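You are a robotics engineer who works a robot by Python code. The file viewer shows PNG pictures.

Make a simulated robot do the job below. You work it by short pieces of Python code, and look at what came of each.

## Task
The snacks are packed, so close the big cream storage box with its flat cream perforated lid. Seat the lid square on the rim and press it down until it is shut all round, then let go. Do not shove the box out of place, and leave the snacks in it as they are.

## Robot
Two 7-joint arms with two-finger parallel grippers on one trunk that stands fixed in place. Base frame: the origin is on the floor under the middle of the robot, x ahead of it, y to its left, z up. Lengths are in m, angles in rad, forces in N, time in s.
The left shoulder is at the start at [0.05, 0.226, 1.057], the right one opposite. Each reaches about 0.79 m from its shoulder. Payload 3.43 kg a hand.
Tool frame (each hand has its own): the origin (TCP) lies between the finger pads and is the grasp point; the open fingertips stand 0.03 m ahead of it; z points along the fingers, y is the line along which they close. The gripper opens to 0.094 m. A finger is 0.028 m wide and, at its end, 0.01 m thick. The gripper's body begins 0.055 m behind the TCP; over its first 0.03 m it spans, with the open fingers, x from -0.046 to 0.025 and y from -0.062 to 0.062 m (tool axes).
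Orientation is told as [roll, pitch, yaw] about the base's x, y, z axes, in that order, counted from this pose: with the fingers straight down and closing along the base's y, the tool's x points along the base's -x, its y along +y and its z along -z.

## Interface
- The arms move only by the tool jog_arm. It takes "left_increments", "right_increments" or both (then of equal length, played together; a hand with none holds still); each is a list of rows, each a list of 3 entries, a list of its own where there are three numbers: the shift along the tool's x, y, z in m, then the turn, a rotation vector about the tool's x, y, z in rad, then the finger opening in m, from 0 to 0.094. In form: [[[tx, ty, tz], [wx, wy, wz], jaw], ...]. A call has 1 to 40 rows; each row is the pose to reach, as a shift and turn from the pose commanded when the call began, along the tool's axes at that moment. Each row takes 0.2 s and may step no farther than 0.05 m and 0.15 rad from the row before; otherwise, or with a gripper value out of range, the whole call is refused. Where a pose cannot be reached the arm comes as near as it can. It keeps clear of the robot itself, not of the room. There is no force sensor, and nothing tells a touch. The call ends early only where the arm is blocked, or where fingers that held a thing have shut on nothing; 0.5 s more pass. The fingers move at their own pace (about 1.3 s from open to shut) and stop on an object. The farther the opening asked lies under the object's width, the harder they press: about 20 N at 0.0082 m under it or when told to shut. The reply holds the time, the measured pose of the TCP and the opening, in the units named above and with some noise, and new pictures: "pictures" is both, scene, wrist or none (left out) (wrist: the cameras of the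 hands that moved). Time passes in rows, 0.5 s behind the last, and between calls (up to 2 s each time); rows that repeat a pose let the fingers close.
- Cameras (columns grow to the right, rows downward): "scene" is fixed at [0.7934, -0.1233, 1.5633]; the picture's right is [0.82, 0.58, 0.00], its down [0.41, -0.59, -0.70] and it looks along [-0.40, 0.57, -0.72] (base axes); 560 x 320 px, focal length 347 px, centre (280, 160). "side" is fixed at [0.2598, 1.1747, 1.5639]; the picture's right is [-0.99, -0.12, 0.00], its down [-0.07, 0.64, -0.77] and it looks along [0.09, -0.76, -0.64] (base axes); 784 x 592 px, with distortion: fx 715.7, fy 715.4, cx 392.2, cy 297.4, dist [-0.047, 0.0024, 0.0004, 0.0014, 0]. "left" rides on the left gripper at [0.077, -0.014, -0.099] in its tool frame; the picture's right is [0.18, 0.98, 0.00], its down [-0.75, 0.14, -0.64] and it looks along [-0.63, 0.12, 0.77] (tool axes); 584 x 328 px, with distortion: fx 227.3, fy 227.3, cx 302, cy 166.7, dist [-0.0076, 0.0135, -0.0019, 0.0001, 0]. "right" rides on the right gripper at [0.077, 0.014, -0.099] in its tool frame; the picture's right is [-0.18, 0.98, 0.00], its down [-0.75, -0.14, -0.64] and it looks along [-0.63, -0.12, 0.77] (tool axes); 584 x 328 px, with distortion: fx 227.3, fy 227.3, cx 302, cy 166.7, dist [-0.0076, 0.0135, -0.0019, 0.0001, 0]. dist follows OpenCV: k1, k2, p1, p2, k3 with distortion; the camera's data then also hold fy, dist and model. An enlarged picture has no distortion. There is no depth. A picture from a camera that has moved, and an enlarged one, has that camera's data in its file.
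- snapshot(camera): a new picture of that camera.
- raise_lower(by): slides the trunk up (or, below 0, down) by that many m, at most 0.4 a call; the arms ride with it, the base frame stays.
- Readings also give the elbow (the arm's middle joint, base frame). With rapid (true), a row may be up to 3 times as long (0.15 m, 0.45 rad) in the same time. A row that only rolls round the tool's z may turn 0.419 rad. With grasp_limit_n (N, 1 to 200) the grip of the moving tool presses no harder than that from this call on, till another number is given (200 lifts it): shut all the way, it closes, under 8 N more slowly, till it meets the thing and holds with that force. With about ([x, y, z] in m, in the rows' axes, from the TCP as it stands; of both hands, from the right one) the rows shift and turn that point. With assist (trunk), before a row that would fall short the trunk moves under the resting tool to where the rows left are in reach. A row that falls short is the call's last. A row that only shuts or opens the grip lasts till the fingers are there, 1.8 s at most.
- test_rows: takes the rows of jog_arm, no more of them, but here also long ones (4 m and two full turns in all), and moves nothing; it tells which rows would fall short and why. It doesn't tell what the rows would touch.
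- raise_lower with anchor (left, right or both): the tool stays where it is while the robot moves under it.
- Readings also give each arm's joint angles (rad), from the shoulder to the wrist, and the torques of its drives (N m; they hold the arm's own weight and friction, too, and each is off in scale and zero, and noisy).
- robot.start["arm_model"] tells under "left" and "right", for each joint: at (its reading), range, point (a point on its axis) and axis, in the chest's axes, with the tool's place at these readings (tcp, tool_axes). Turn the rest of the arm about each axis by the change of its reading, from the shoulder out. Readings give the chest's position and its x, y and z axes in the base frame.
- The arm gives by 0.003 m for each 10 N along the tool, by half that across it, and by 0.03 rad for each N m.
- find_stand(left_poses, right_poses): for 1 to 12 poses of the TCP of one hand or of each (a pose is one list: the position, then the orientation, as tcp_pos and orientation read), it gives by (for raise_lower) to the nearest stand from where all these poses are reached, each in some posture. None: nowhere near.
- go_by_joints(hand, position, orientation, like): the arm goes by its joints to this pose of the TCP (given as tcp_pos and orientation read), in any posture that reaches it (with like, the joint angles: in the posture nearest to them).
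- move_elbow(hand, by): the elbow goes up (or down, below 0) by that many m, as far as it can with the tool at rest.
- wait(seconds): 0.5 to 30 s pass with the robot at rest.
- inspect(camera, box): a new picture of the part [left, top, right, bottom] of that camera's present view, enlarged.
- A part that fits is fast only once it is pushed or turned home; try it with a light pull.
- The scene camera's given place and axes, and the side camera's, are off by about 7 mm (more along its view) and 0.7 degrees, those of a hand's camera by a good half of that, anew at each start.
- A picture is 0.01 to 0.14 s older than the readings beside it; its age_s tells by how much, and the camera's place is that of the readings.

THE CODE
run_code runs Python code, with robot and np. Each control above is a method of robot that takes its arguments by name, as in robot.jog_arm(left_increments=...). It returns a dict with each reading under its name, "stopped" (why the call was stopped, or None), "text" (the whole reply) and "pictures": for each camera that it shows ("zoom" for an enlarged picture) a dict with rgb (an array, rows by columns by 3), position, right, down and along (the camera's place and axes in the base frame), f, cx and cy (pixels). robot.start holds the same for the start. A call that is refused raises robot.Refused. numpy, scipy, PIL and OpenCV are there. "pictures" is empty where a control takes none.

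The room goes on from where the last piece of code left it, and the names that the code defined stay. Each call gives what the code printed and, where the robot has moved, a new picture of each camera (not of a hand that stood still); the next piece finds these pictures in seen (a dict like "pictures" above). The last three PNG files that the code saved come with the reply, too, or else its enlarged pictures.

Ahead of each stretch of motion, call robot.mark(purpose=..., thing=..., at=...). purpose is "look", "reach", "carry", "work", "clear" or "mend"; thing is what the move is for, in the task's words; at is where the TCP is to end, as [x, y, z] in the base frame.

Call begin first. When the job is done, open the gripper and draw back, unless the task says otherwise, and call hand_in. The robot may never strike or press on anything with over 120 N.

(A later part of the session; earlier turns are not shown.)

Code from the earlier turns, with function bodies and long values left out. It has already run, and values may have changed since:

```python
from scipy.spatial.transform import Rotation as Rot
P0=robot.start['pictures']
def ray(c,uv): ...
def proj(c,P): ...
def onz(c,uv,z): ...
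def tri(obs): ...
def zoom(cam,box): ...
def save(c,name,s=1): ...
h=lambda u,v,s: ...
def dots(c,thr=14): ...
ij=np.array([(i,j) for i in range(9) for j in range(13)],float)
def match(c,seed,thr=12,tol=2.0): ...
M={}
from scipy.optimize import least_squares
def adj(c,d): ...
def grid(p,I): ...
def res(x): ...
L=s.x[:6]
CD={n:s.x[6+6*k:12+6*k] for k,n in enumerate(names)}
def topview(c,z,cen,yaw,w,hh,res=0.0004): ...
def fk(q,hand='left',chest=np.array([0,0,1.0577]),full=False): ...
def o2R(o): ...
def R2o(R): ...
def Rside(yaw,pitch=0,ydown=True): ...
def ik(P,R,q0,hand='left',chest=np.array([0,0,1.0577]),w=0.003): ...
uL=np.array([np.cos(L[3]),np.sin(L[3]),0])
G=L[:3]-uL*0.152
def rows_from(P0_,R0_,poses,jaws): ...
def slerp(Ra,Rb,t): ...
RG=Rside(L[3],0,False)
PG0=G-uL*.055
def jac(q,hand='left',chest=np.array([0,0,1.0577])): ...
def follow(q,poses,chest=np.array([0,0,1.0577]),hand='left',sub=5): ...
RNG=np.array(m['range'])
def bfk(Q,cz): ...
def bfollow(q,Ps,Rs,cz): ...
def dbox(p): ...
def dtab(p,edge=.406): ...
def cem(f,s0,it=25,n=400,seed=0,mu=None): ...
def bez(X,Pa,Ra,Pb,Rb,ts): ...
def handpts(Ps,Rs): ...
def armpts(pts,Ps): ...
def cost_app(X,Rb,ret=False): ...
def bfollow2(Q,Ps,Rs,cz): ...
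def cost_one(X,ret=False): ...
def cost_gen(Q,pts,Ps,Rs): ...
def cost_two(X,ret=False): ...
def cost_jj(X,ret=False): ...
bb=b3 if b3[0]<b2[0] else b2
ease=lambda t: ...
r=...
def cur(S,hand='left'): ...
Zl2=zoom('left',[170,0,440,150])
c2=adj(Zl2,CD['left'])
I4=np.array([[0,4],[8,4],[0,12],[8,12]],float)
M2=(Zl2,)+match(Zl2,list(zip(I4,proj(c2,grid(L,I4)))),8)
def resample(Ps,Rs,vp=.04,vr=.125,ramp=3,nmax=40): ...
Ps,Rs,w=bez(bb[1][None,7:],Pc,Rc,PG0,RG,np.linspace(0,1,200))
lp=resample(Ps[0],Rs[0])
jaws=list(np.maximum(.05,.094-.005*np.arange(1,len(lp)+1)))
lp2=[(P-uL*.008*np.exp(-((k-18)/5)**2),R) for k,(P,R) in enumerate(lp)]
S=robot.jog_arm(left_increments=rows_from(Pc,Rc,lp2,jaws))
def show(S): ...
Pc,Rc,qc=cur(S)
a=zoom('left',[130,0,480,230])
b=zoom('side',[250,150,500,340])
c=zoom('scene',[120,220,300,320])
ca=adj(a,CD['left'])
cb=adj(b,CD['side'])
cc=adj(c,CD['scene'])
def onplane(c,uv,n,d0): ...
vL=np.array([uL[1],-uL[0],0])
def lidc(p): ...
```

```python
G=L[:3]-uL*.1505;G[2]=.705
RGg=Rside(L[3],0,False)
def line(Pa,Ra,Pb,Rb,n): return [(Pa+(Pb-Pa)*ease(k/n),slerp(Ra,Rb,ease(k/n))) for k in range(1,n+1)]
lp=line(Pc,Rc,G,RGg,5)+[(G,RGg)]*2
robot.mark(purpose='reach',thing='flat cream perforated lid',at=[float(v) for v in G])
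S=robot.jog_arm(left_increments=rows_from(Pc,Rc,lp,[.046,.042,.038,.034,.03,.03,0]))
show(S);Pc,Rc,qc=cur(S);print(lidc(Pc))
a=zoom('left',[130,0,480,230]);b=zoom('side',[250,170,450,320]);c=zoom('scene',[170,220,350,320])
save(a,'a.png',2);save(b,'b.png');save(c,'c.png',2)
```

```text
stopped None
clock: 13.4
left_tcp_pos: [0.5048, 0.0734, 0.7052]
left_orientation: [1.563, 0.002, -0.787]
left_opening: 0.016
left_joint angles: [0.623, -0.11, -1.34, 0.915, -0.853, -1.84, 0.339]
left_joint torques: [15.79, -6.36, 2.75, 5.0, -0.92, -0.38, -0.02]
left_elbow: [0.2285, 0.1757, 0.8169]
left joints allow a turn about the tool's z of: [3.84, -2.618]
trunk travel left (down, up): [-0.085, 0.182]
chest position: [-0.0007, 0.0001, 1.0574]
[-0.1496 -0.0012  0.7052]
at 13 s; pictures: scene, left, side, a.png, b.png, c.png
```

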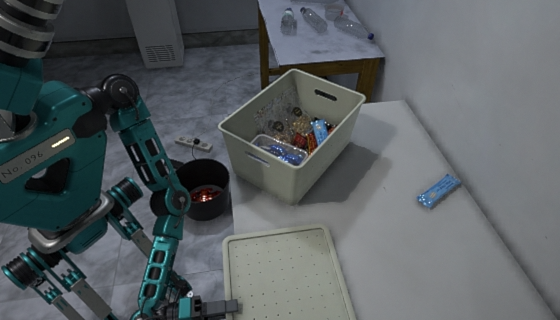

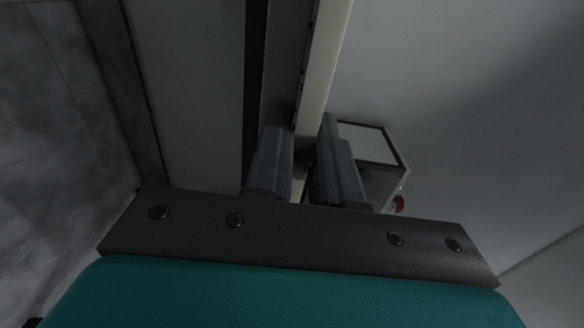

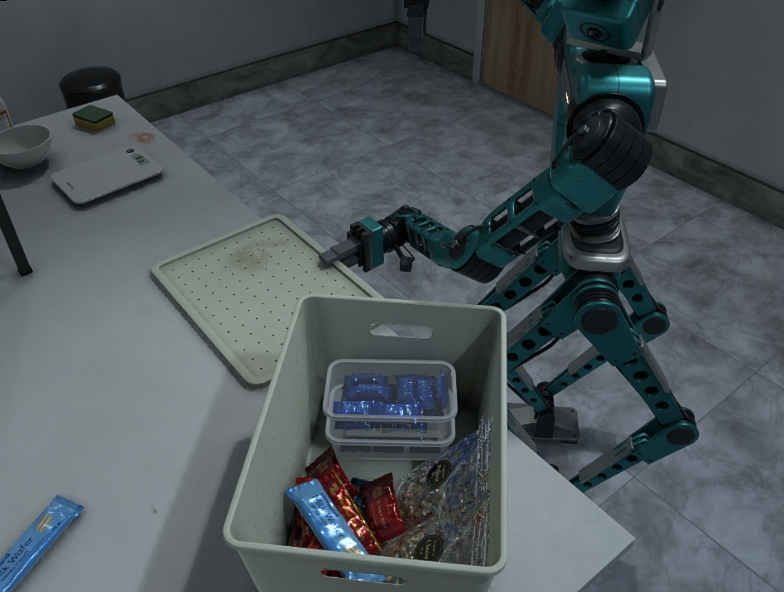

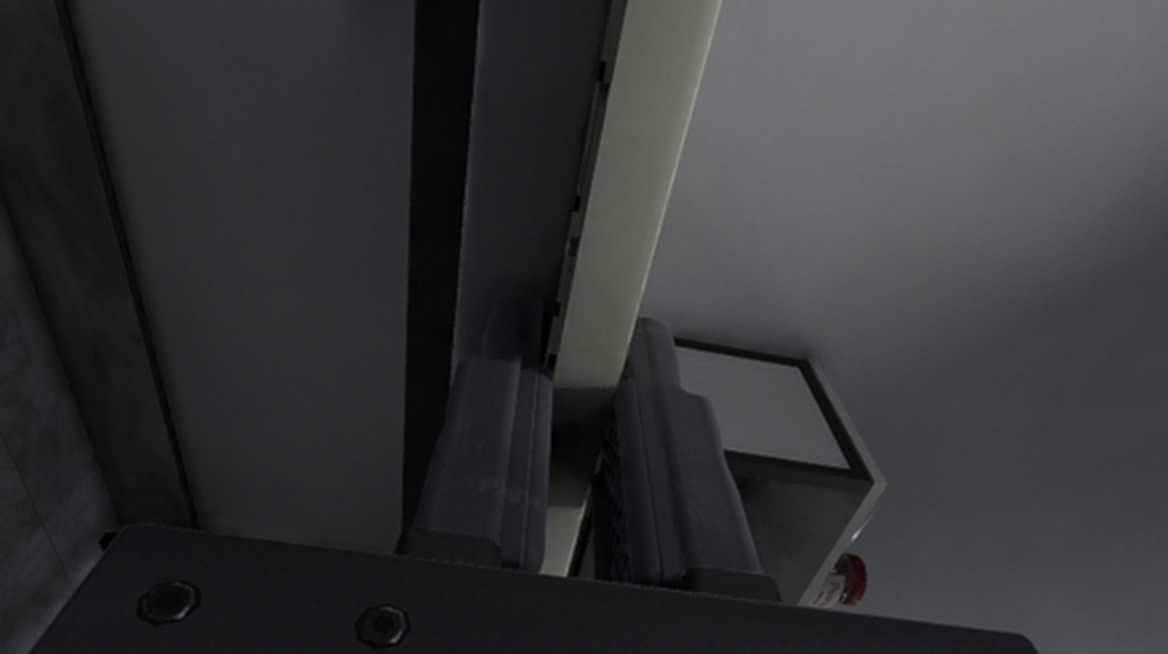

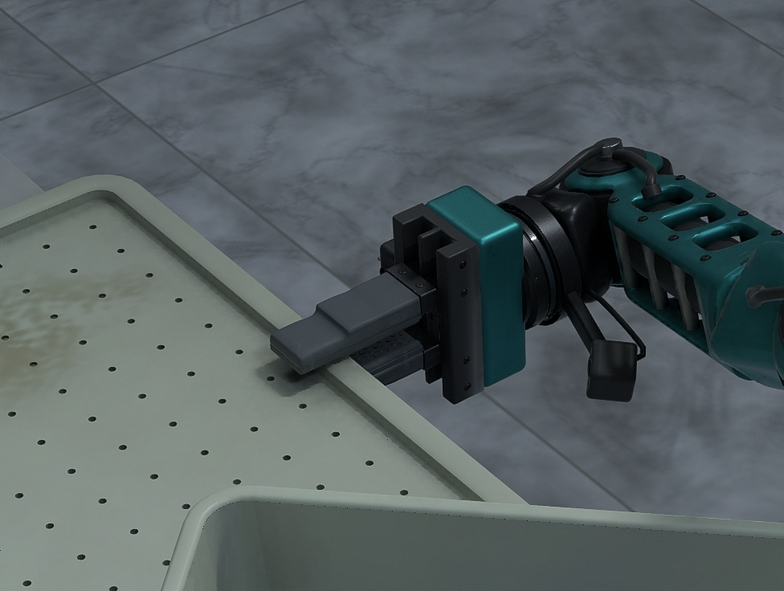

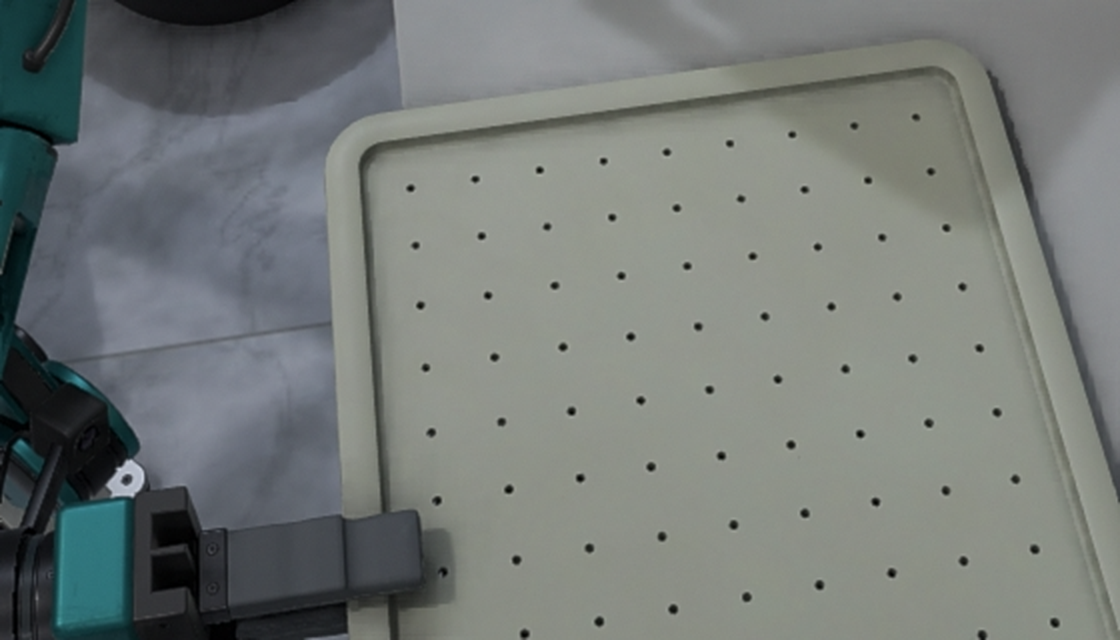

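```python
robot.mark(purpose='carry',thing='flat cream perforated lid',at=[.187,.607,.925])
S=robot.raise_lower(by=.07);show(S);Pc,Rc,qc=cur(S)
a=zoom('left',[130,0,480,230]);b=zoom('side',[110,140,430,380]);c=zoom('scene',[170,200,380,320])
save(a,'a.png',2);save(b,'b.png');save(c,'c.png',2)
```

```text
stopped None
clock: 14.8
left_tcp_pos: [0.5051, 0.0726, 0.7751]
left_orientation: [1.566, -0.003, -0.786]
left_opening: 0.016
left_joint angles: [0.639, -0.108, -1.37, 0.908, -0.82, -1.85, 0.354]
left_joint torques: [17.78, -5.55, 2.85, 5.23, -1.35, -0.67, 0.0]
left_elbow: [0.2305, 0.1713, 0.8877]
trunk travel left (down, up): [-0.155, 0.112]
chest position: [-0.0004, 0.0, 1.127]
at 15 s; pictures: scene, right, left, side, a.png, b.png, c.png
```

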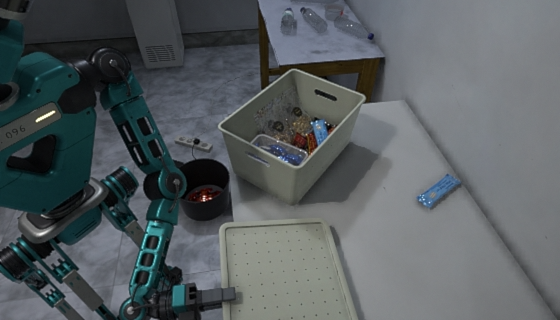

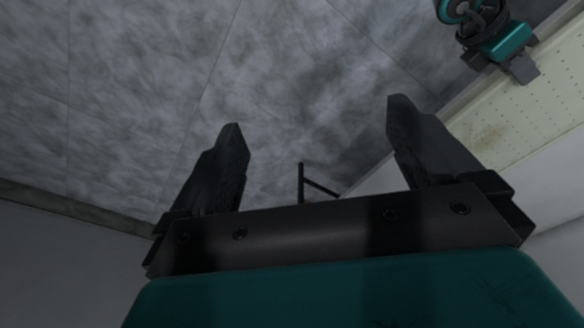

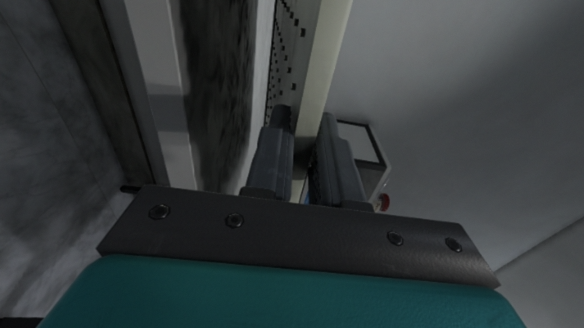

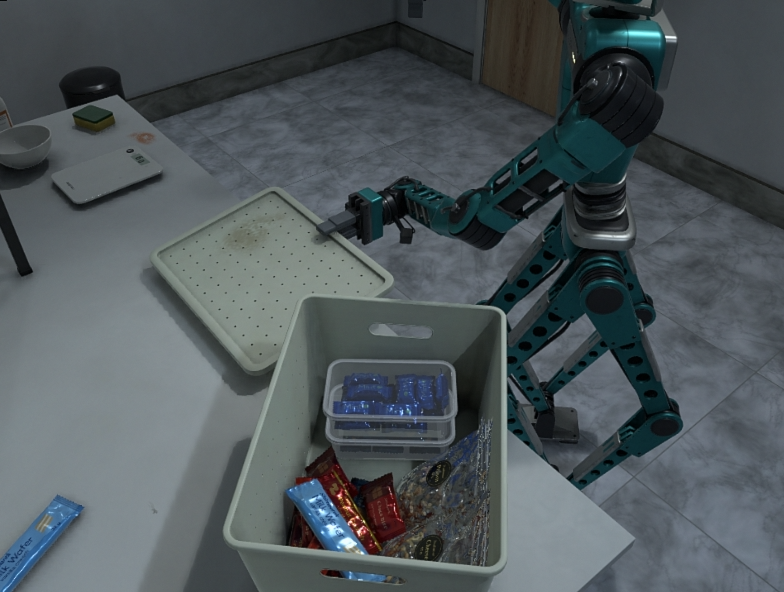

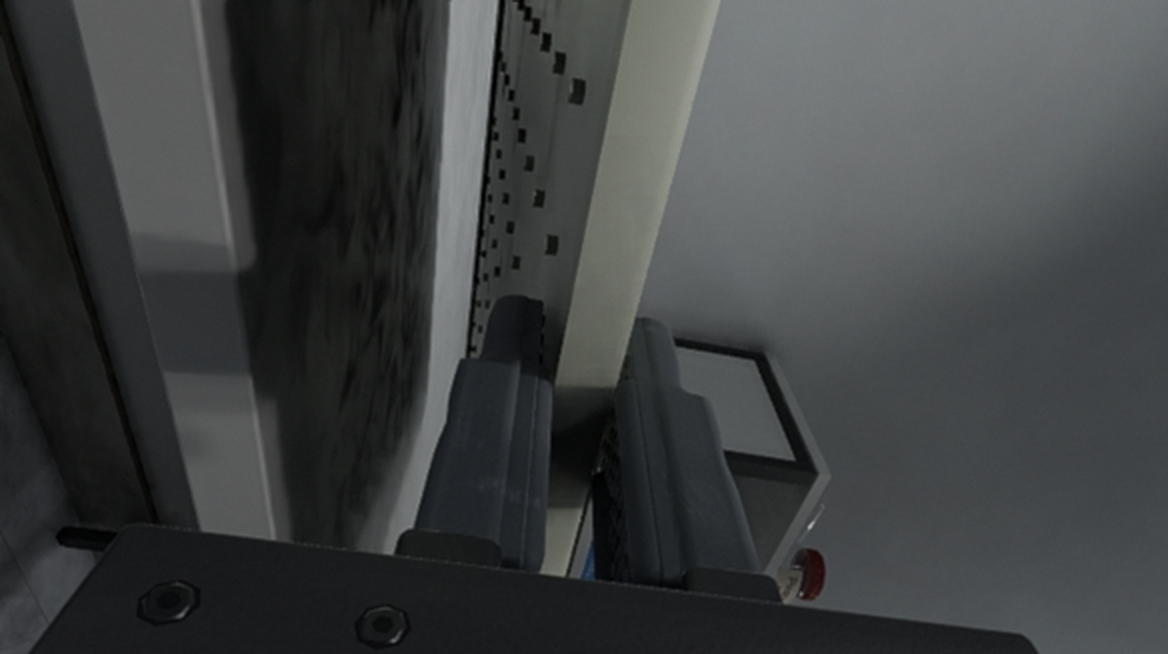

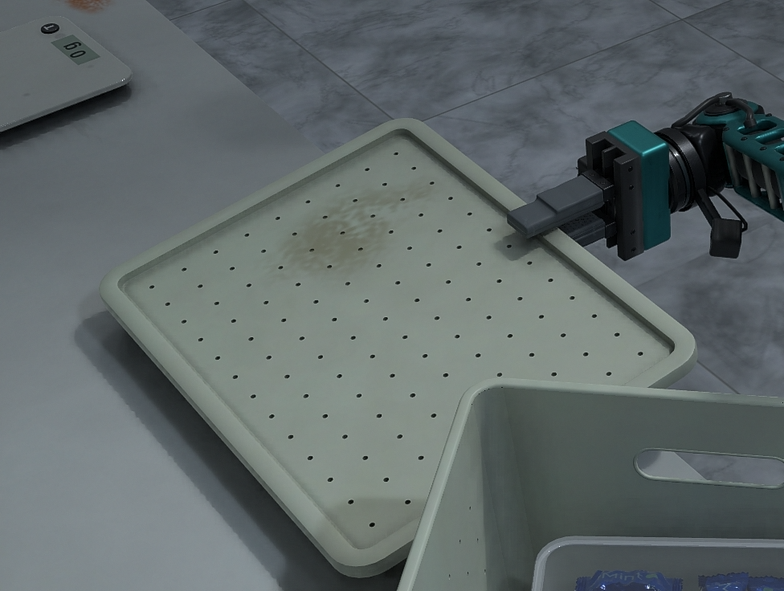

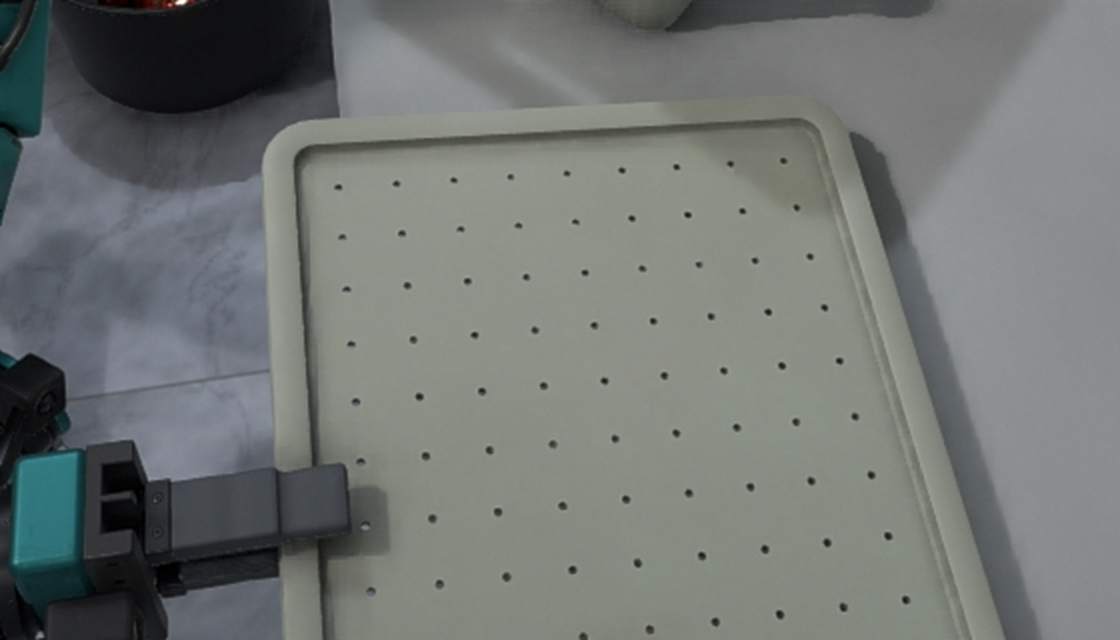

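```python
def gpts(I): return np.c_[(I[:,0]-4)*L[4],-(I[:,1]-6)*L[5],np.zeros(len(I))]
def lidfit(obs,P,R):
    def f(x):
        R2=Rot.from_rotvec(x[3:]).as_matrix()@R
        return np.concatenate([(proj(c,x[:3]+gpts(I)@R2.T)-uv).ravel() for c,I,uv in obs])
    s=least_squares(f,np.r_[P,0,0,0],loss='soft_l1',x_scale=.01)
    R2=Rot.from_rotvec(s.x[3:]).as_matrix()@R
    print('lid',s.x[:3],'yaw,pitch,roll',Rot.from_matrix(R2).as_euler('ZYX'),'rms',np.sqrt((s.fun**2).mean()).round(2))
    return s.x[:3],R2
ob=[(adj(b,CD['side']),)+match(b,[((0,0),(640,354)),((0,12),(396,154)),((8,12),(152,287)),((8,0),(372,524))],10),
    (adj(c,CD['scene']),)+match(c,[((0,0),h(338,187,2)),((8,0),h(783,160,2)),((8,8),h(906,600,2)),((1,7),h(439,584,2))],10)]
PLd,RLd=lidfit(ob,L[:3]+[0,0,.05],Rot.from_euler('z',L[3]).as_matrix())
for o in ob: lidfit([o],PLd,RLd)
tIn=Rc.T@(PLd-Pc);RIn=Rc.T@RLd;print(tIn,RIn,'tcp in lid',RLd.T@(Pc-PLd))
```

```text
108 0.028670440834667705
78 0.06902621886314418
lid [0.6102 0.1763 0.7549] yaw,pitch,roll [ 0.7838  0.1386 -0.0024] rms 0.1
lid [0.6103 0.1759 0.7545] yaw,pitch,roll [ 0.7839  0.1384 -0.0027] rms 0.04
lid [0.6101 0.1763 0.7549] yaw,pitch,roll [ 0.7841  0.1402 -0.0028] rms 0.13
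[-0.0008 -0.0195  0.1477] [[-0.0006  1.     -0.0007]
 [-0.1334  0.0006  0.9911]
 [ 0.9911  0.0006  0.1334]] tcp in lid [-0.149   0.0007 -0.0004]
at 15 s; pictures: none, as the robot has not moved
```

```python
S=robot.raise_lower(by=.105);show(S);Pc,Rc,qc=cur(S);cz=S['chest position'][2];ch=np.array([0,0,cz])
def automatch(c,n,P,R,thr=10,search=True):
    ca=adj(c,CD[n]);D=dots(c,thr);q=proj(ca,P+gpts(ij)@R.T)
    dd=(D[None]-q[:,None]).reshape(-1,2);sp=np.median(np.linalg.norm(q[1:]-q[:-1],axis=1))
    dd=dd[np.linalg.norm(dd,axis=1)<sp*.5]
    sc=(np.linalg.norm(dd[:,None]-dd[None],axis=2)<2).sum(1);off=dd[sc.argmax()]
    k=[0,12,104,116]
    return (ca,)+match(c,list(zip(ij[k],q[k]+off)),thr)
def lidbox(n,P,R,pad=10):
    c=adj(P0[n],CD[n]);q=proj(c,P+np.array([[x,y,0] for x in(-.16,.16) for y in(-.215,.215)])@R.T);H_,W_=c['rgb'].shape[:2]
    return [int(max(0,q[:,0].min()-pad)),int(max(0,q[:,1].min()-pad)),int(min(W_,q[:,0].max()+pad)),int(min(H_,q[:,1].max()+pad))]
def measure(P,R):
    global ZZ
    ZZ={n:zoom(n,lidbox(n,P,R)) for n in('side','scene')}
    ob=[automatch(ZZ[n],n,P,R) for n in ZZ]
    for o in ob: lidfit([o],P,R)
    return lidfit(ob,P,R)
PLd,RLd=measure(Pc+Rc@tIn,Rc@RIn);tIn=Rc.T@(PLd-Pc);RIn=Rc.T@RLd;print(tIn,RIn)
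LP=np.array([[x,y,-.008] for x in np.linspace(-.152,.152,9) for y in(-.207,-.1,0,.1,.207)])@RIn.T+tIn
RT=Rside(0,0,False);TH=np.array([.190,.607,.965])
def cost_c(X,ret=False):
    n=len(X);XX=np.zeros((n,18));XX[:,:9]=X[:,:9];XX[:,[11,14,17]]=X[:,9:12]
    Ps,Rs,w=bez(XX,Pc,Rc,TH,RT,np.arange(0,33)/32)
    ex=np.array([[.19,.607,.945],[.19,.607,.925],[.165,.607,.92],[.14,.607,.91]])
    P2=np.concatenate([Ps,np.tile(ex,(n,1,1))],1);R2=np.concatenate([Rs,np.tile(RT,(n,4,1,1))],1)
    Q,pts,E=bfollow(qc,P2,R2,cz)
    MG=np.minimum(Q-RNG[:,0],RNG[:,1]-Q);mg=MG.min((1,2));mge=MG[:,-1].min(1)
    ap,rad=armpts(pts,P2);hp=handpts(Ps,Rs)[:,:,4:]
    cb=np.minimum((dbox(ap)-rad).min((1,2)),dbox(hp).min((1,2)))
    cl=dbox(Ps[:,:,None]+np.einsum('nkij,pj->nkpi',Rs,LP)).min(2)
    need=np.interp(np.arange(33),[0,6,24,32],[.028,.04,.04,.012])
    ln=np.linalg.norm(np.diff(Ps,axis=1),axis=2).sum(1);rn=np.linalg.norm(np.diff(w,axis=1),axis=2).sum(1);dq=np.abs(np.diff(Q,axis=1)).max((1,2))
    c=ln+.3*rn+20*np.maximum(.1-mg,0)+2*np.maximum(.2-mge,0)+30*np.maximum(.045-cb,0)+30*np.maximum(need-cl,0).max(1)+5*E.max(1)+3*np.maximum(dq-.15,0)
    return (c,Q,pts,P2,R2,dict(mg=mg,mge=mge,cb=cb,cl=cl.round(3),ln=ln,rn=rn,dq=dq)) if ret else c
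bc=cem(cost_c,np.r_[[.08]*9,[.25]*3],it=35,n=400,mu=np.r_[[0,0,.1]*3,0,0,0])
c,Q,pts,Ps,Rs,info=cost_c(bc[1][None],True);print(bc[0],info)
for k in range(0,37,3):print(Q[0,k].round(2),Ps[0,k].round(3),Rs[0,k][:,2].round(2),pts[0,k,3].round(2))
XX=np.zeros((1,18));XX[:,:9]=bc[1][:9];XX[:,[11,14,17]]=bc[1][9:]
Ps,Rs,w=bez(XX,Pc,Rc,TH,RT,np.linspace(0,1,200));lp=resample(Ps[0],Rs[0],vp=.028,vr=.06,ramp=4);print(len(lp))
print(robot.test_rows(left_increments=rows_from(Pc,Rc,lp+[(np.array([.19,.607,.925]),RT),(np.array([.14,.607,.91]),RT)],[0]*40))['text'])
```

```text
stopped None
clock: 16.7
left_tcp_pos: [0.5048, 0.0723, 0.8797]
left_orientation: [1.566, -0.003, -0.786]
left_opening: 0.016
left_joint angles: [0.639, -0.112, -1.37, 0.904, -0.82, -1.85, 0.358]
left_joint torques: [18.0, -5.11, 2.82, 4.85, -1.33, -0.76, -0.04]
left_elbow: [0.2343, 0.1702, 0.9959]
trunk travel left (down, up): [-0.26, 0.007]
chest position: [0.0006, -0.0006, 1.2326]
117 0.03173526504833333
90 0.10388642756265373
lid [0.6101 0.1753 0.8582] yaw,pitch,roll [ 0.7842  0.138  -0.0026] rms 0.04
lid [0.6098 0.1759 0.8588] yaw,pitch,roll [ 0.7839  0.1403 -0.0043] rms 0.15
lid [0.6098 0.1759 0.8587] yaw,pitch,roll [ 0.784   0.1383 -0.0023] rms 0.13
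[-0.0009 -0.0203  0.1477] [[-0.0004  1.     -0.0008]
 [-0.1331  0.0007  0.9911]
 [ 0.9911  0.0005  0.1331]]
1.1229045593437652 {'mg': array([0.1001]), 'mge': array([0.1169]), 'cb': array([0.0451]), 'cl': array([[0.042, 0.054, 0.052, 0.047, 0.039, 0.038, 0.047, 0.051, 0.055,
        0.057, 0.059, 0.057, 0.057, 0.055, 0.056, 0.057, 0.058, 0.059,
        0.059, 0.06 , 0.06 , 0.06 , 0.06 , 0.06 , 0.059, 0.058, 0.056,
        0.053, 0.049, 0.044, 0.037, 0.028, 0.017]]), 'ln': array([0.7028]), 'rn': array([0.785]), 'dq': array([0.1492])}
[ 0.64 -0.11 -1.37  0.9  -0.82 -1.85  0.36] [0.505 0.072 0.88 ] [ 0.71  0.71 -0.  ] [0.23 0.17 0.99]
[ 0.7   0.12 -1.37  1.32 -0.8  -1.87  0.17] [0.518 0.106 0.941] [ 0.77  0.64 -0.  ] [0.25 0.24 1.  ]
[ 0.68  0.4  -1.35  1.69 -0.79 -1.9   0.08] [0.495 0.171 0.976] [ 0.79  0.62 -0.  ] [0.24 0.32 1.01]
[ 0.62  0.7  -1.34  2.   -0.78 -1.91  0.1 ] [0.452 0.251 0.995] [ 0.79  0.62 -0.  ] [0.2  0.41 1.04]
[ 0.5   1.03 -1.33  2.22 -0.77 -1.87  0.24] [0.398 0.331 1.003] [ 0.79  0.61 -0.  ] [0.14 0.48 1.08]
[ 0.38  1.36 -1.37  2.33 -0.8  -1.79  0.5 ] [0.344 0.402 1.007] [ 0.8  0.6 -0. ] [0.08 0.52 1.16]
[ 0.26  1.62 -1.46  2.34 -0.89 -1.71  0.79] [0.295 0.458 1.008] [ 0.83  0.56 -0.  ] [0.05 0.53 1.23]
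[ 0.17  1.77 -1.56  2.27 -1.04 -1.67  1.06] [0.256 0.498 1.009] [ 0.87  0.49 -0.  ] [0.04 0.53 1.27]
[ 0.11  1.84 -1.65  2.16 -1.2  -1.66  1.27] [0.228 0.525 1.008] [ 0.92  0.39 -0.  ] [0.04 0.52 1.29]
[ 0.06  1.84 -1.7   1.99 -1.36 -1.66  1.44] [0.21  0.547 1.002] [ 0.97  0.25 -0.  ] [0.04 0.52 1.3 ]
[ 0.03  1.78 -1.73  1.74 -1.5  -1.69  1.62] [0.197 0.576 0.985] [ 0.99  0.1  -0.  ] [0.05 0.53 1.28]
[ 0.01  1.61 -1.75  1.42 -1.55 -1.73  1.77] [0.19  0.607 0.945] [ 1.  0. -0.] [0.05 0.53 1.23]
[-0.08  1.45 -1.83  1.24 -1.47 -1.89  1.8 ] [0.14  0.607 0.91 ] [ 1.  0. -0.] [0.04 0.53 1.18]
33
every row is in reach
at 17 s; pictures: scene, right, left, side, 052_zoom.png, 053_zoom.png
```

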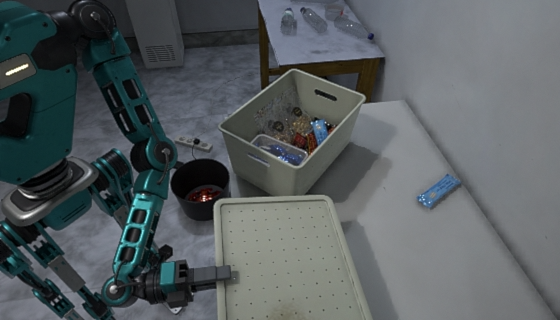

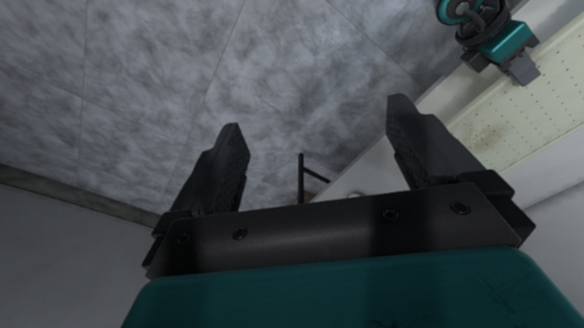

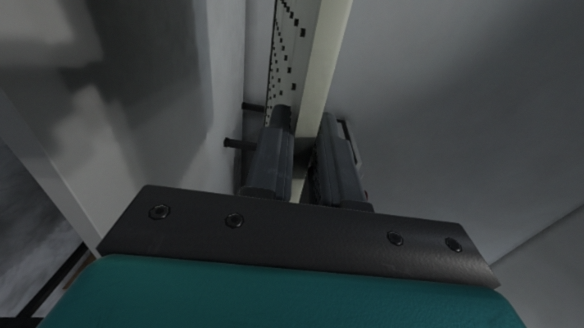

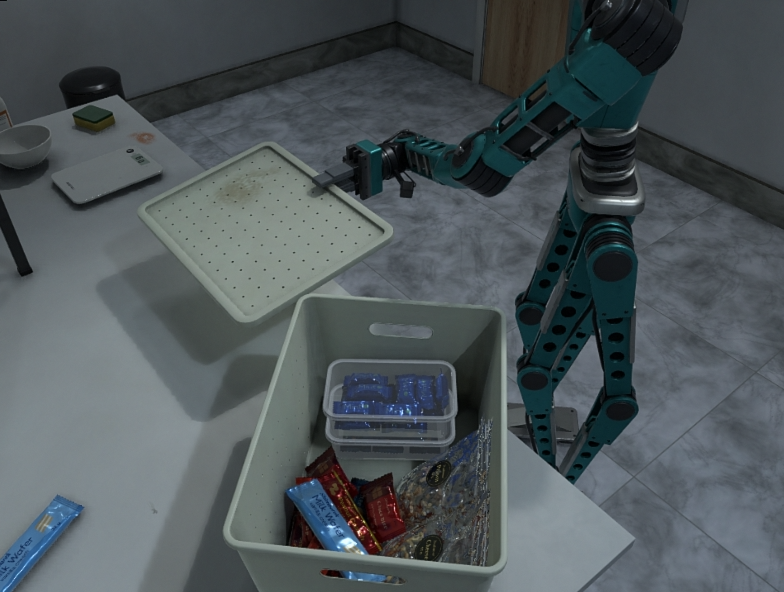

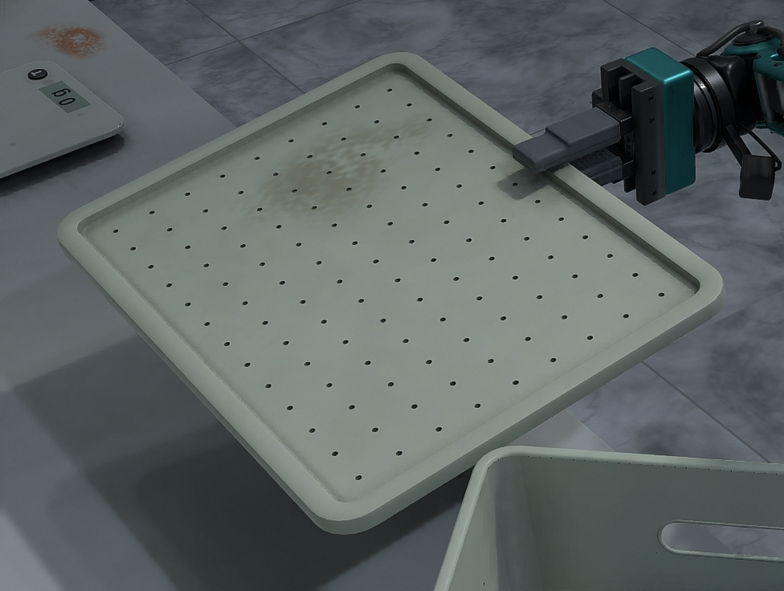

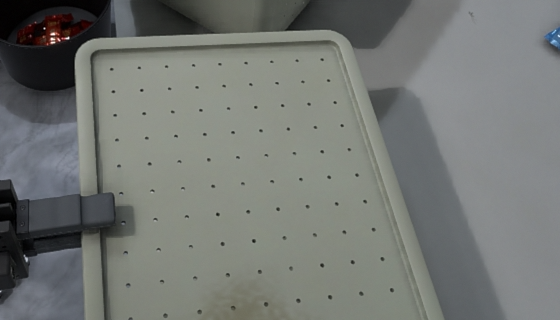

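```python
OBS1=[automatch(ZZ[n],n,PLd,RLd)[1:] for n in ZZ];ZZ1=dict(ZZ);S1=S
RefS=zoom('scene',[210,62,375,175]);RefD=zoom('side',[210,285,525,592]);RefBase=zoom('scene',[215,130,365,215]);RefFullD=robot.snapshot(camera='side')['pictures']['side']
robot.mark(purpose='carry',thing='flat cream perforated lid',at=[.190,.607,.928])
S=robot.jog_arm(left_increments=rows_from(Pc,Rc,lp,[0]*40));show(S);Pc,Rc,qc=cur(S)
print('predicted',Pc+Rc@tIn,Rot.from_matrix(Rc@RIn).as_euler('ZYX'))
a=zoom('left',[130,0,480,230]);save(a,'a.png',2)
PLd,RLd=measure(Pc+Rc@tIn,Rc@RIn)
save(ZZ['side'],'b.png',1.5);save(ZZ['scene'],'c.png',2)
```

```text
117 0.03173526504833333
90 0.10388642756265373
stopped None
clock: 23.8
left_tcp_pos: [0.1901, 0.6055, 0.967]
left_orientation: [1.573, 0.004, -1.563]
left_opening: 0.016
left_joint angles: [-0.377, 1.689, -1.41, 1.499, -1.503, -1.78, 1.761]
left_joint torques: [1.67, 18.14, 0.79, -2.53, 0.29, -1.69, 0.05]
left_elbow: [0.0608, 0.5318, 1.2449]
left joints allow a turn about the tool's z of: [4.712, -1.222]
trunk travel left (down, up): [-0.26, 0.007]
chest position: [0.0003, -0.0006, 1.2321]
predicted [0.3378 0.6059 0.947 ] [0.0079 0.1313 0.0047]
117 0.05762070510327888
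116 0.06904454257401288
lid [0.3392 0.5994 0.9455] yaw,pitch,roll [0.0092 0.1302 0.0043] rms 0.09
lid [0.3388 0.5998 0.9462] yaw,pitch,roll [0.0093 0.1314 0.0044] rms 0.09
lid [0.339  0.5999 0.9461] yaw,pitch,roll [0.0091 0.1307 0.005 ] rms 0.15
at 24 s; pictures: scene, left, side, a.png, b.png, c.png
```

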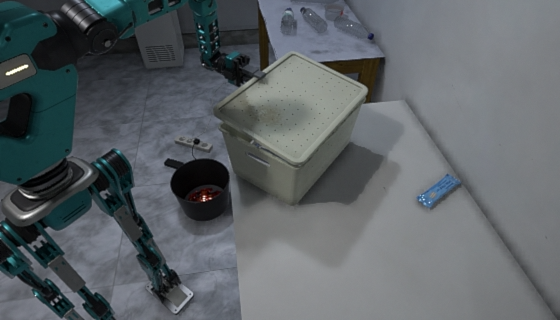

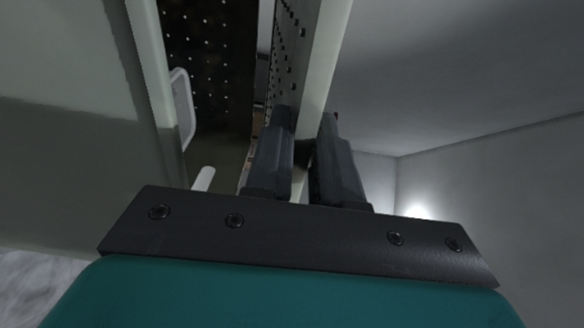

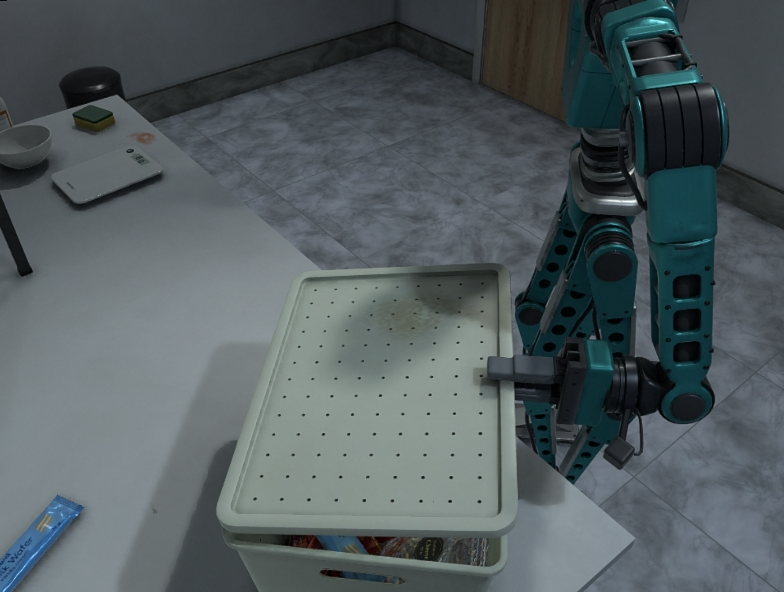

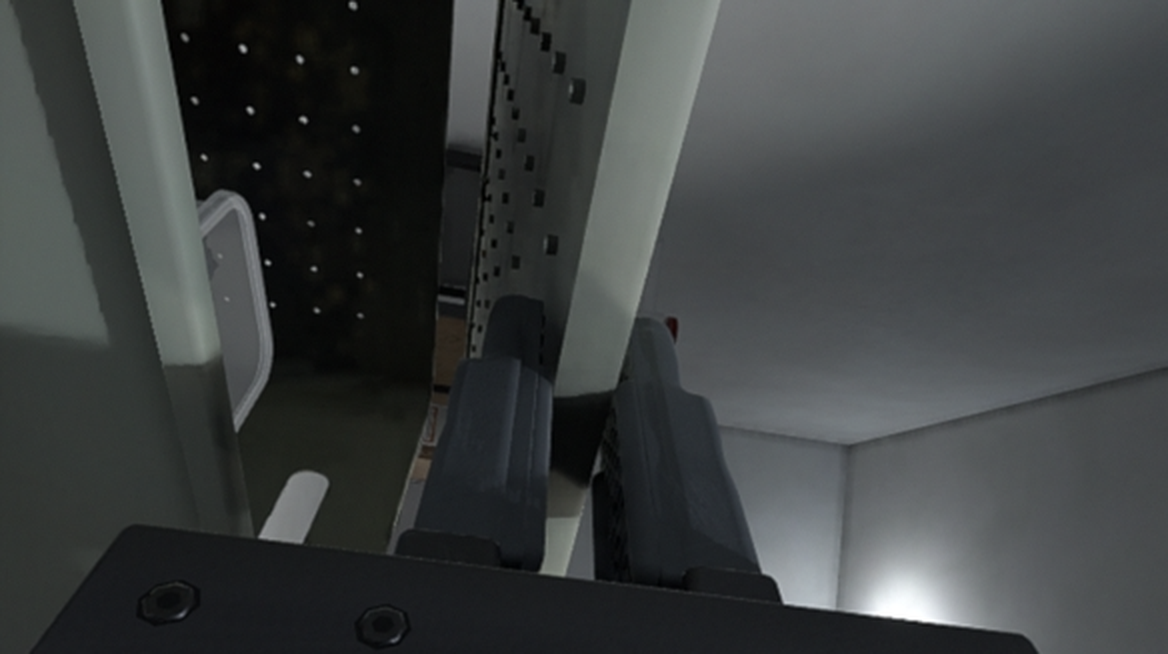

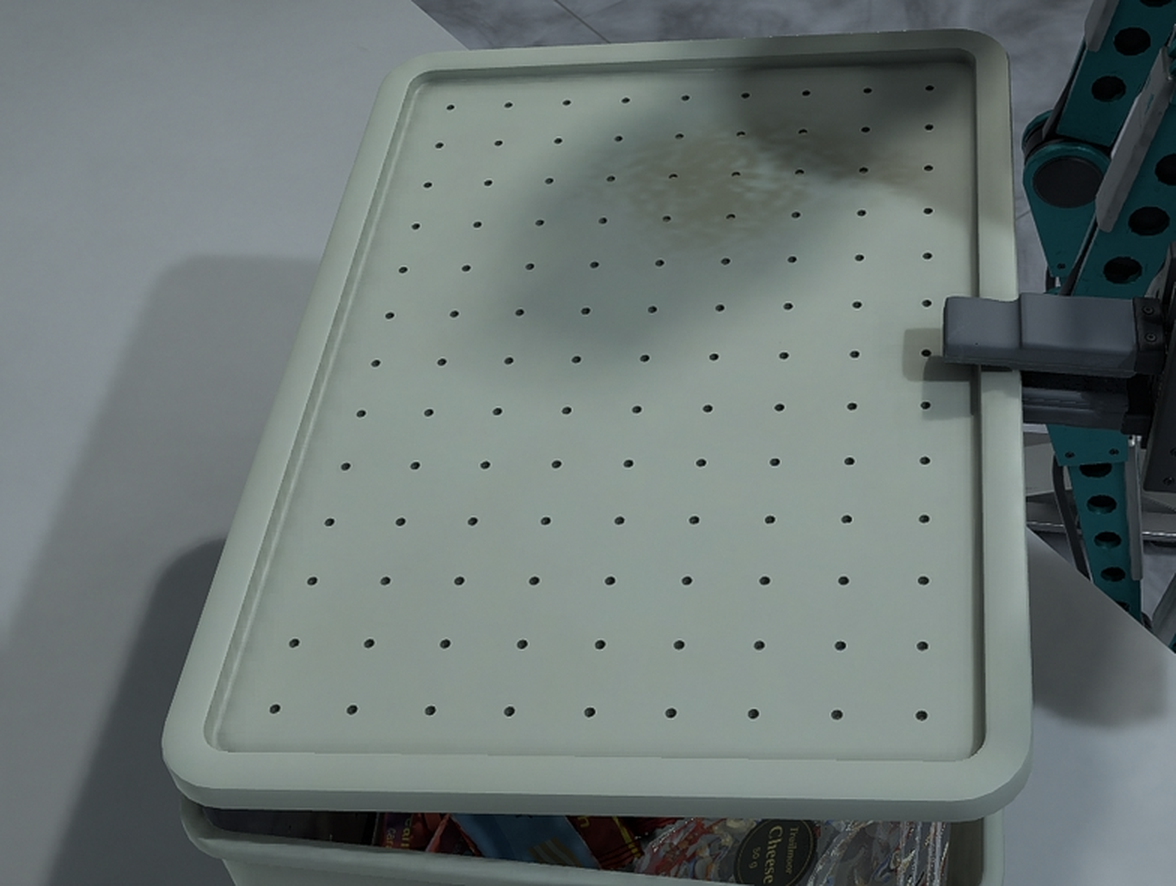

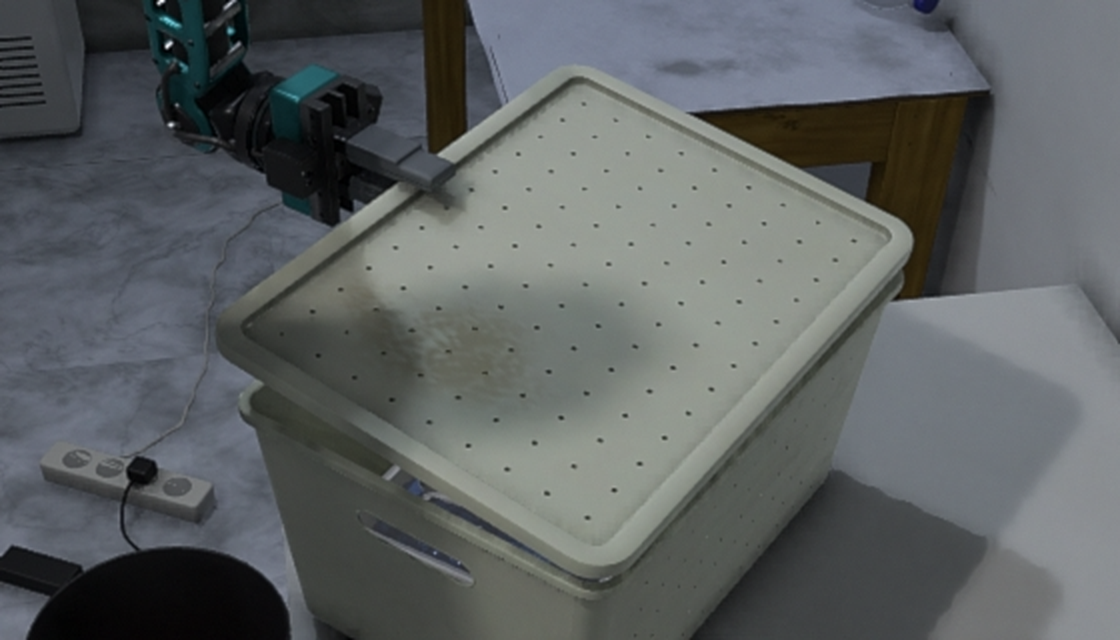

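```python
OBS2=[automatch(ZZ[n],n,PLd,RLd)[1:] for n in ZZ];ZZ2=dict(ZZ);S2=S
sets=[[('side',)+M['side'],('scene',)+M['scene']],[(n,ZZ1[n])+o for n,o in zip(ZZ1,OBS1)],[(n,ZZ2[n])+o for n,o in zip(ZZ2,OBS2)]]
def f(x):
    cd={'side':CD['side'],'scene':x[:6]};out=[]
    for k,st in enumerate(sets):
        p=x[6+6*k:12+6*k];R=Rot.from_euler('ZYX',p[3:]).as_matrix()
        for n,c,I,uv in st: out.append((proj(adj(c,cd[n]),p[:3]+gpts(I)@R.T)-uv).ravel())
    return np.concatenate(out)
s=least_squares(f,np.r_[CD['scene'],L[:4],0,0,.61,.176,.8587,.784,.138,0,PLd,.009,.13,.005],x_scale=.01)
print(s.x.reshape(-1,6),np.sqrt((s.fun**2).mean()));CD['scene']=s.x[:6]
PLd=s.x[18:21];RLd=Rot.from_euler('ZYX',s.x[21:24]).as_matrix()
from scipy.ndimage import map_coordinates,gaussian_filter1d
def profile(c,p0,n,t,half=.012,ln=.03):
    ss=np.arange(-half,half,.0001);tt=np.linspace(-ln,ln,41)
    P=p0+ss[:,None,None]*n+tt[None,:,None]*t;q=proj(c,P.reshape(-1,3))
    g=np.stack([map_coordinates(c['rgb'][...,k].astype(float),[q[:,1],q[:,0]],order=1).reshape(len(ss),-1).mean(1) for k in range(3)],1)
    return ss,g
cs=adj(RefS,CD['scene']);cd=adj(RefD,CD['side'])
ex,ey,ez=np.eye(3)
from scipy.signal import find_peaks
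for nm,c in(('scene',cs),('side',cd)):
  for en,p,n,t in(('-x',[.194,.607,.9],ex,ey),('+x',[.482,.607,.9],ex,ey),('-y',[.338,.408,.9],ey,ex),('+y',[.338,.806,.9],ey,ex)):
    for o in((-.13,0,.13) if en[1]=='x' else(-.085,0,.085)):
        ss,g=profile(c,np.array(p)+o*t,n,t);d=gaussian_filter1d(g.mean(1),3,order=1)
        pk,_=find_peaks(np.abs(d),height=.35,distance=12);print(nm,en,o,[(round(float(np.array(p)@n+ss[k]),4),round(float(d[k]),1)) for k in pk])
```

```text
117 0.05762070510327888
116 0.06904454257401288
[[ 0.0021  0.      0.0068  0.0037  0.     -0.0107]
 [ 0.6118  0.1777  0.7066  0.7841  0.0003 -0.0004]
 [ 0.6101  0.1753  0.8582  0.7839  0.1385 -0.0027]
 [ 0.3391  0.5994  0.9456  0.0091  0.1306  0.0044]] 0.0992795727801088
scene -x -0.13 [(0.1891, 1.6), (0.1964, -2.0)]
scene -x 0 [(0.1895, 3.7), (0.1927, -0.4), (0.1966, -2.5)]
scene -x 0.13 [(0.1897, 4.6), (0.1969, -2.2)]
scene +x -0.13 [(0.4704, 0.4), (0.475, -0.6), (0.4774, 5.1), (0.4797, -0.6), (0.4844, -2.9)]
scene +x 0 [(0.4705, 0.7), (0.4727, -0.7), (0.4779, 5.3), (0.4803, -0.6), (0.4847, -2.8), (0.4873, 0.5)]
scene +x 0.13 [(0.4783, 3.2), (0.4808, -0.5), (0.4848, -2.4), (0.4876, 0.6), (0.4918, 0.5)]
scene -y -0.085 [(0.4055, 2.3), (0.409, -0.6), (0.4123, -2.4)]
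scene -y 0 [(0.3994, 0.5), (0.405, 1.9), (0.412, -2.1), (0.4183, 0.5)]
scene -y 0.085 [(0.3966, -0.6), (0.3991, 1.5), (0.4045, 2.1), (0.4118, -2.8), (0.4166, -0.5), (0.419, -0.9)]
scene +y -0.085 [(0.8013, 1.8), (0.8102, -3.7)]
scene +y 0 [(0.801, 1.7), (0.81, -3.6)]
scene +y 0.085 [(0.8007, 1.7), (0.8096, -3.3)]
side -x -0.13 [(0.1883, -0.4), (0.1897, 3.6), (0.1937, -0.4), (0.1966, -3.6), (0.2012, -0.4), (0.2036, -0.4)]
side -x 0 [(0.1887, -0.7), (0.19, 6.3), (0.1915, 0.7), (0.1937, -0.7), (0.1971, -4.7)]
side -x 0.13 [(0.1907, 1.5), (0.1942, -0.6), (0.1974, -4.3)]
side +x -0.13 [(0.4776, 2.8), (0.4801, -0.8), (0.485, -4.8)]
side +x 0 [(0.4779, 3.0), (0.4804, -1.0), (0.485, -3.6)]
side +x 0.13 [(0.4782, 2.8), (0.4794, 1.3), (0.4806, -1.2), (0.4857, -5.3)]
side -y -0.085 [(0.4037, 0.9), (0.4051, -0.4), (0.4101, -0.4), (0.4125, -1.3)]
side -y 0 [(0.4035, 1.7), (0.4052, -0.4), (0.4121, -1.2)]
side -y 0.085 [(0.4034, 2.2), (0.4054, -0.4), (0.4098, -1.6)]
side +y -0.085 [(0.7947, -0.5), (0.7971, 0.4), (0.8001, -0.4), (0.8014, 10.4), (0.8081, -2.4), (0.8124, -1.0)]
side +y 0 [(0.7956, -0.4), (0.7972, -0.5), (0.7988, 0.5), (0.8011, 5.3), (0.8078, -2.3), (0.8122, -1.1)]
side +y 0.085 [(0.7996, -0.5), (0.8009, 8.6), (0.8073, -2.1), (0.8119, -0.7)]
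at 24 s; pictures: none, as the robot has not moved
```

```python
BC=np.array([.3375,.6067]);BY=-.003
def lidmove(Pl,Rl,Pt,Rt,Pc,Rc):
    dR=Rt@Rl.T;return Pt+dR@(Pc-Pl),dR@Rc
off=PLd-(Pc+Rc@tIn);print('camera minus robot',off)
Pt=np.array([.3393,BC[1],.933]);Rt=Rot.from_euler('ZYX',[BY,.1306,0]).as_matrix()
Pn,Rn=lidmove(PLd-off,RLd,Pt-off,Rt,Pc,Rc);print(Pn-Pc)
robot.mark(purpose='carry',thing='flat cream perforated lid',at=[float(Pn[0]),float(Pn[1]),.928])
S=robot.jog_arm(left_increments=rows_from(Pc,Rc,line(Pc,Rc,Pn,Rn,4),[0]*4));show(S);Pc,Rc,qc=cur(S)
a=zoom('left',[130,0,480,230]);save(a,'a.png',2)
PLd,RLd=measure(Pt,Rt)
save(ZZ['side'],'b.png',1.5);save(ZZ['scene'],'c.png',2)
```

```text
camera minus robot [ 0.0014 -0.0064 -0.0014]
[ 0.0002  0.009  -0.0126]
stopped None
clock: 24.9
left_tcp_pos: [0.1902, 0.6154, 0.9552]
left_orientation: [1.571, -0.005, -1.582]
left_opening: 0.016
left_joint angles: [-0.368, 1.637, -1.396, 1.403, -1.525, -1.759, 1.81]
left_joint torques: [1.33, 18.86, 0.61, -2.01, 0.42, -1.69, -0.03]
left_elbow: [0.0521, 0.5289, 1.2305]
left joints allow a turn about the tool's z of: [4.712, -1.047]
trunk travel left (down, up): [-0.26, 0.007]
chest position: [0.0003, -0.0005, 1.2321]
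117 0.05741363693176003
117 0.06374685680878901
lid [0.3401 0.6062 0.9324] yaw,pitch,roll [-0.0096  0.132  -0.0039] rms 0.09
lid [0.3401 0.6062 0.9327] yaw,pitch,roll [-0.0096  0.1336 -0.004 ] rms 0.09
lid [0.3401 0.6063 0.9325] yaw,pitch,roll [-0.0097  0.1325 -0.0037] rms 0.1
at 25 s; pictures: scene, left, side, a.png, b.png, c.png
```

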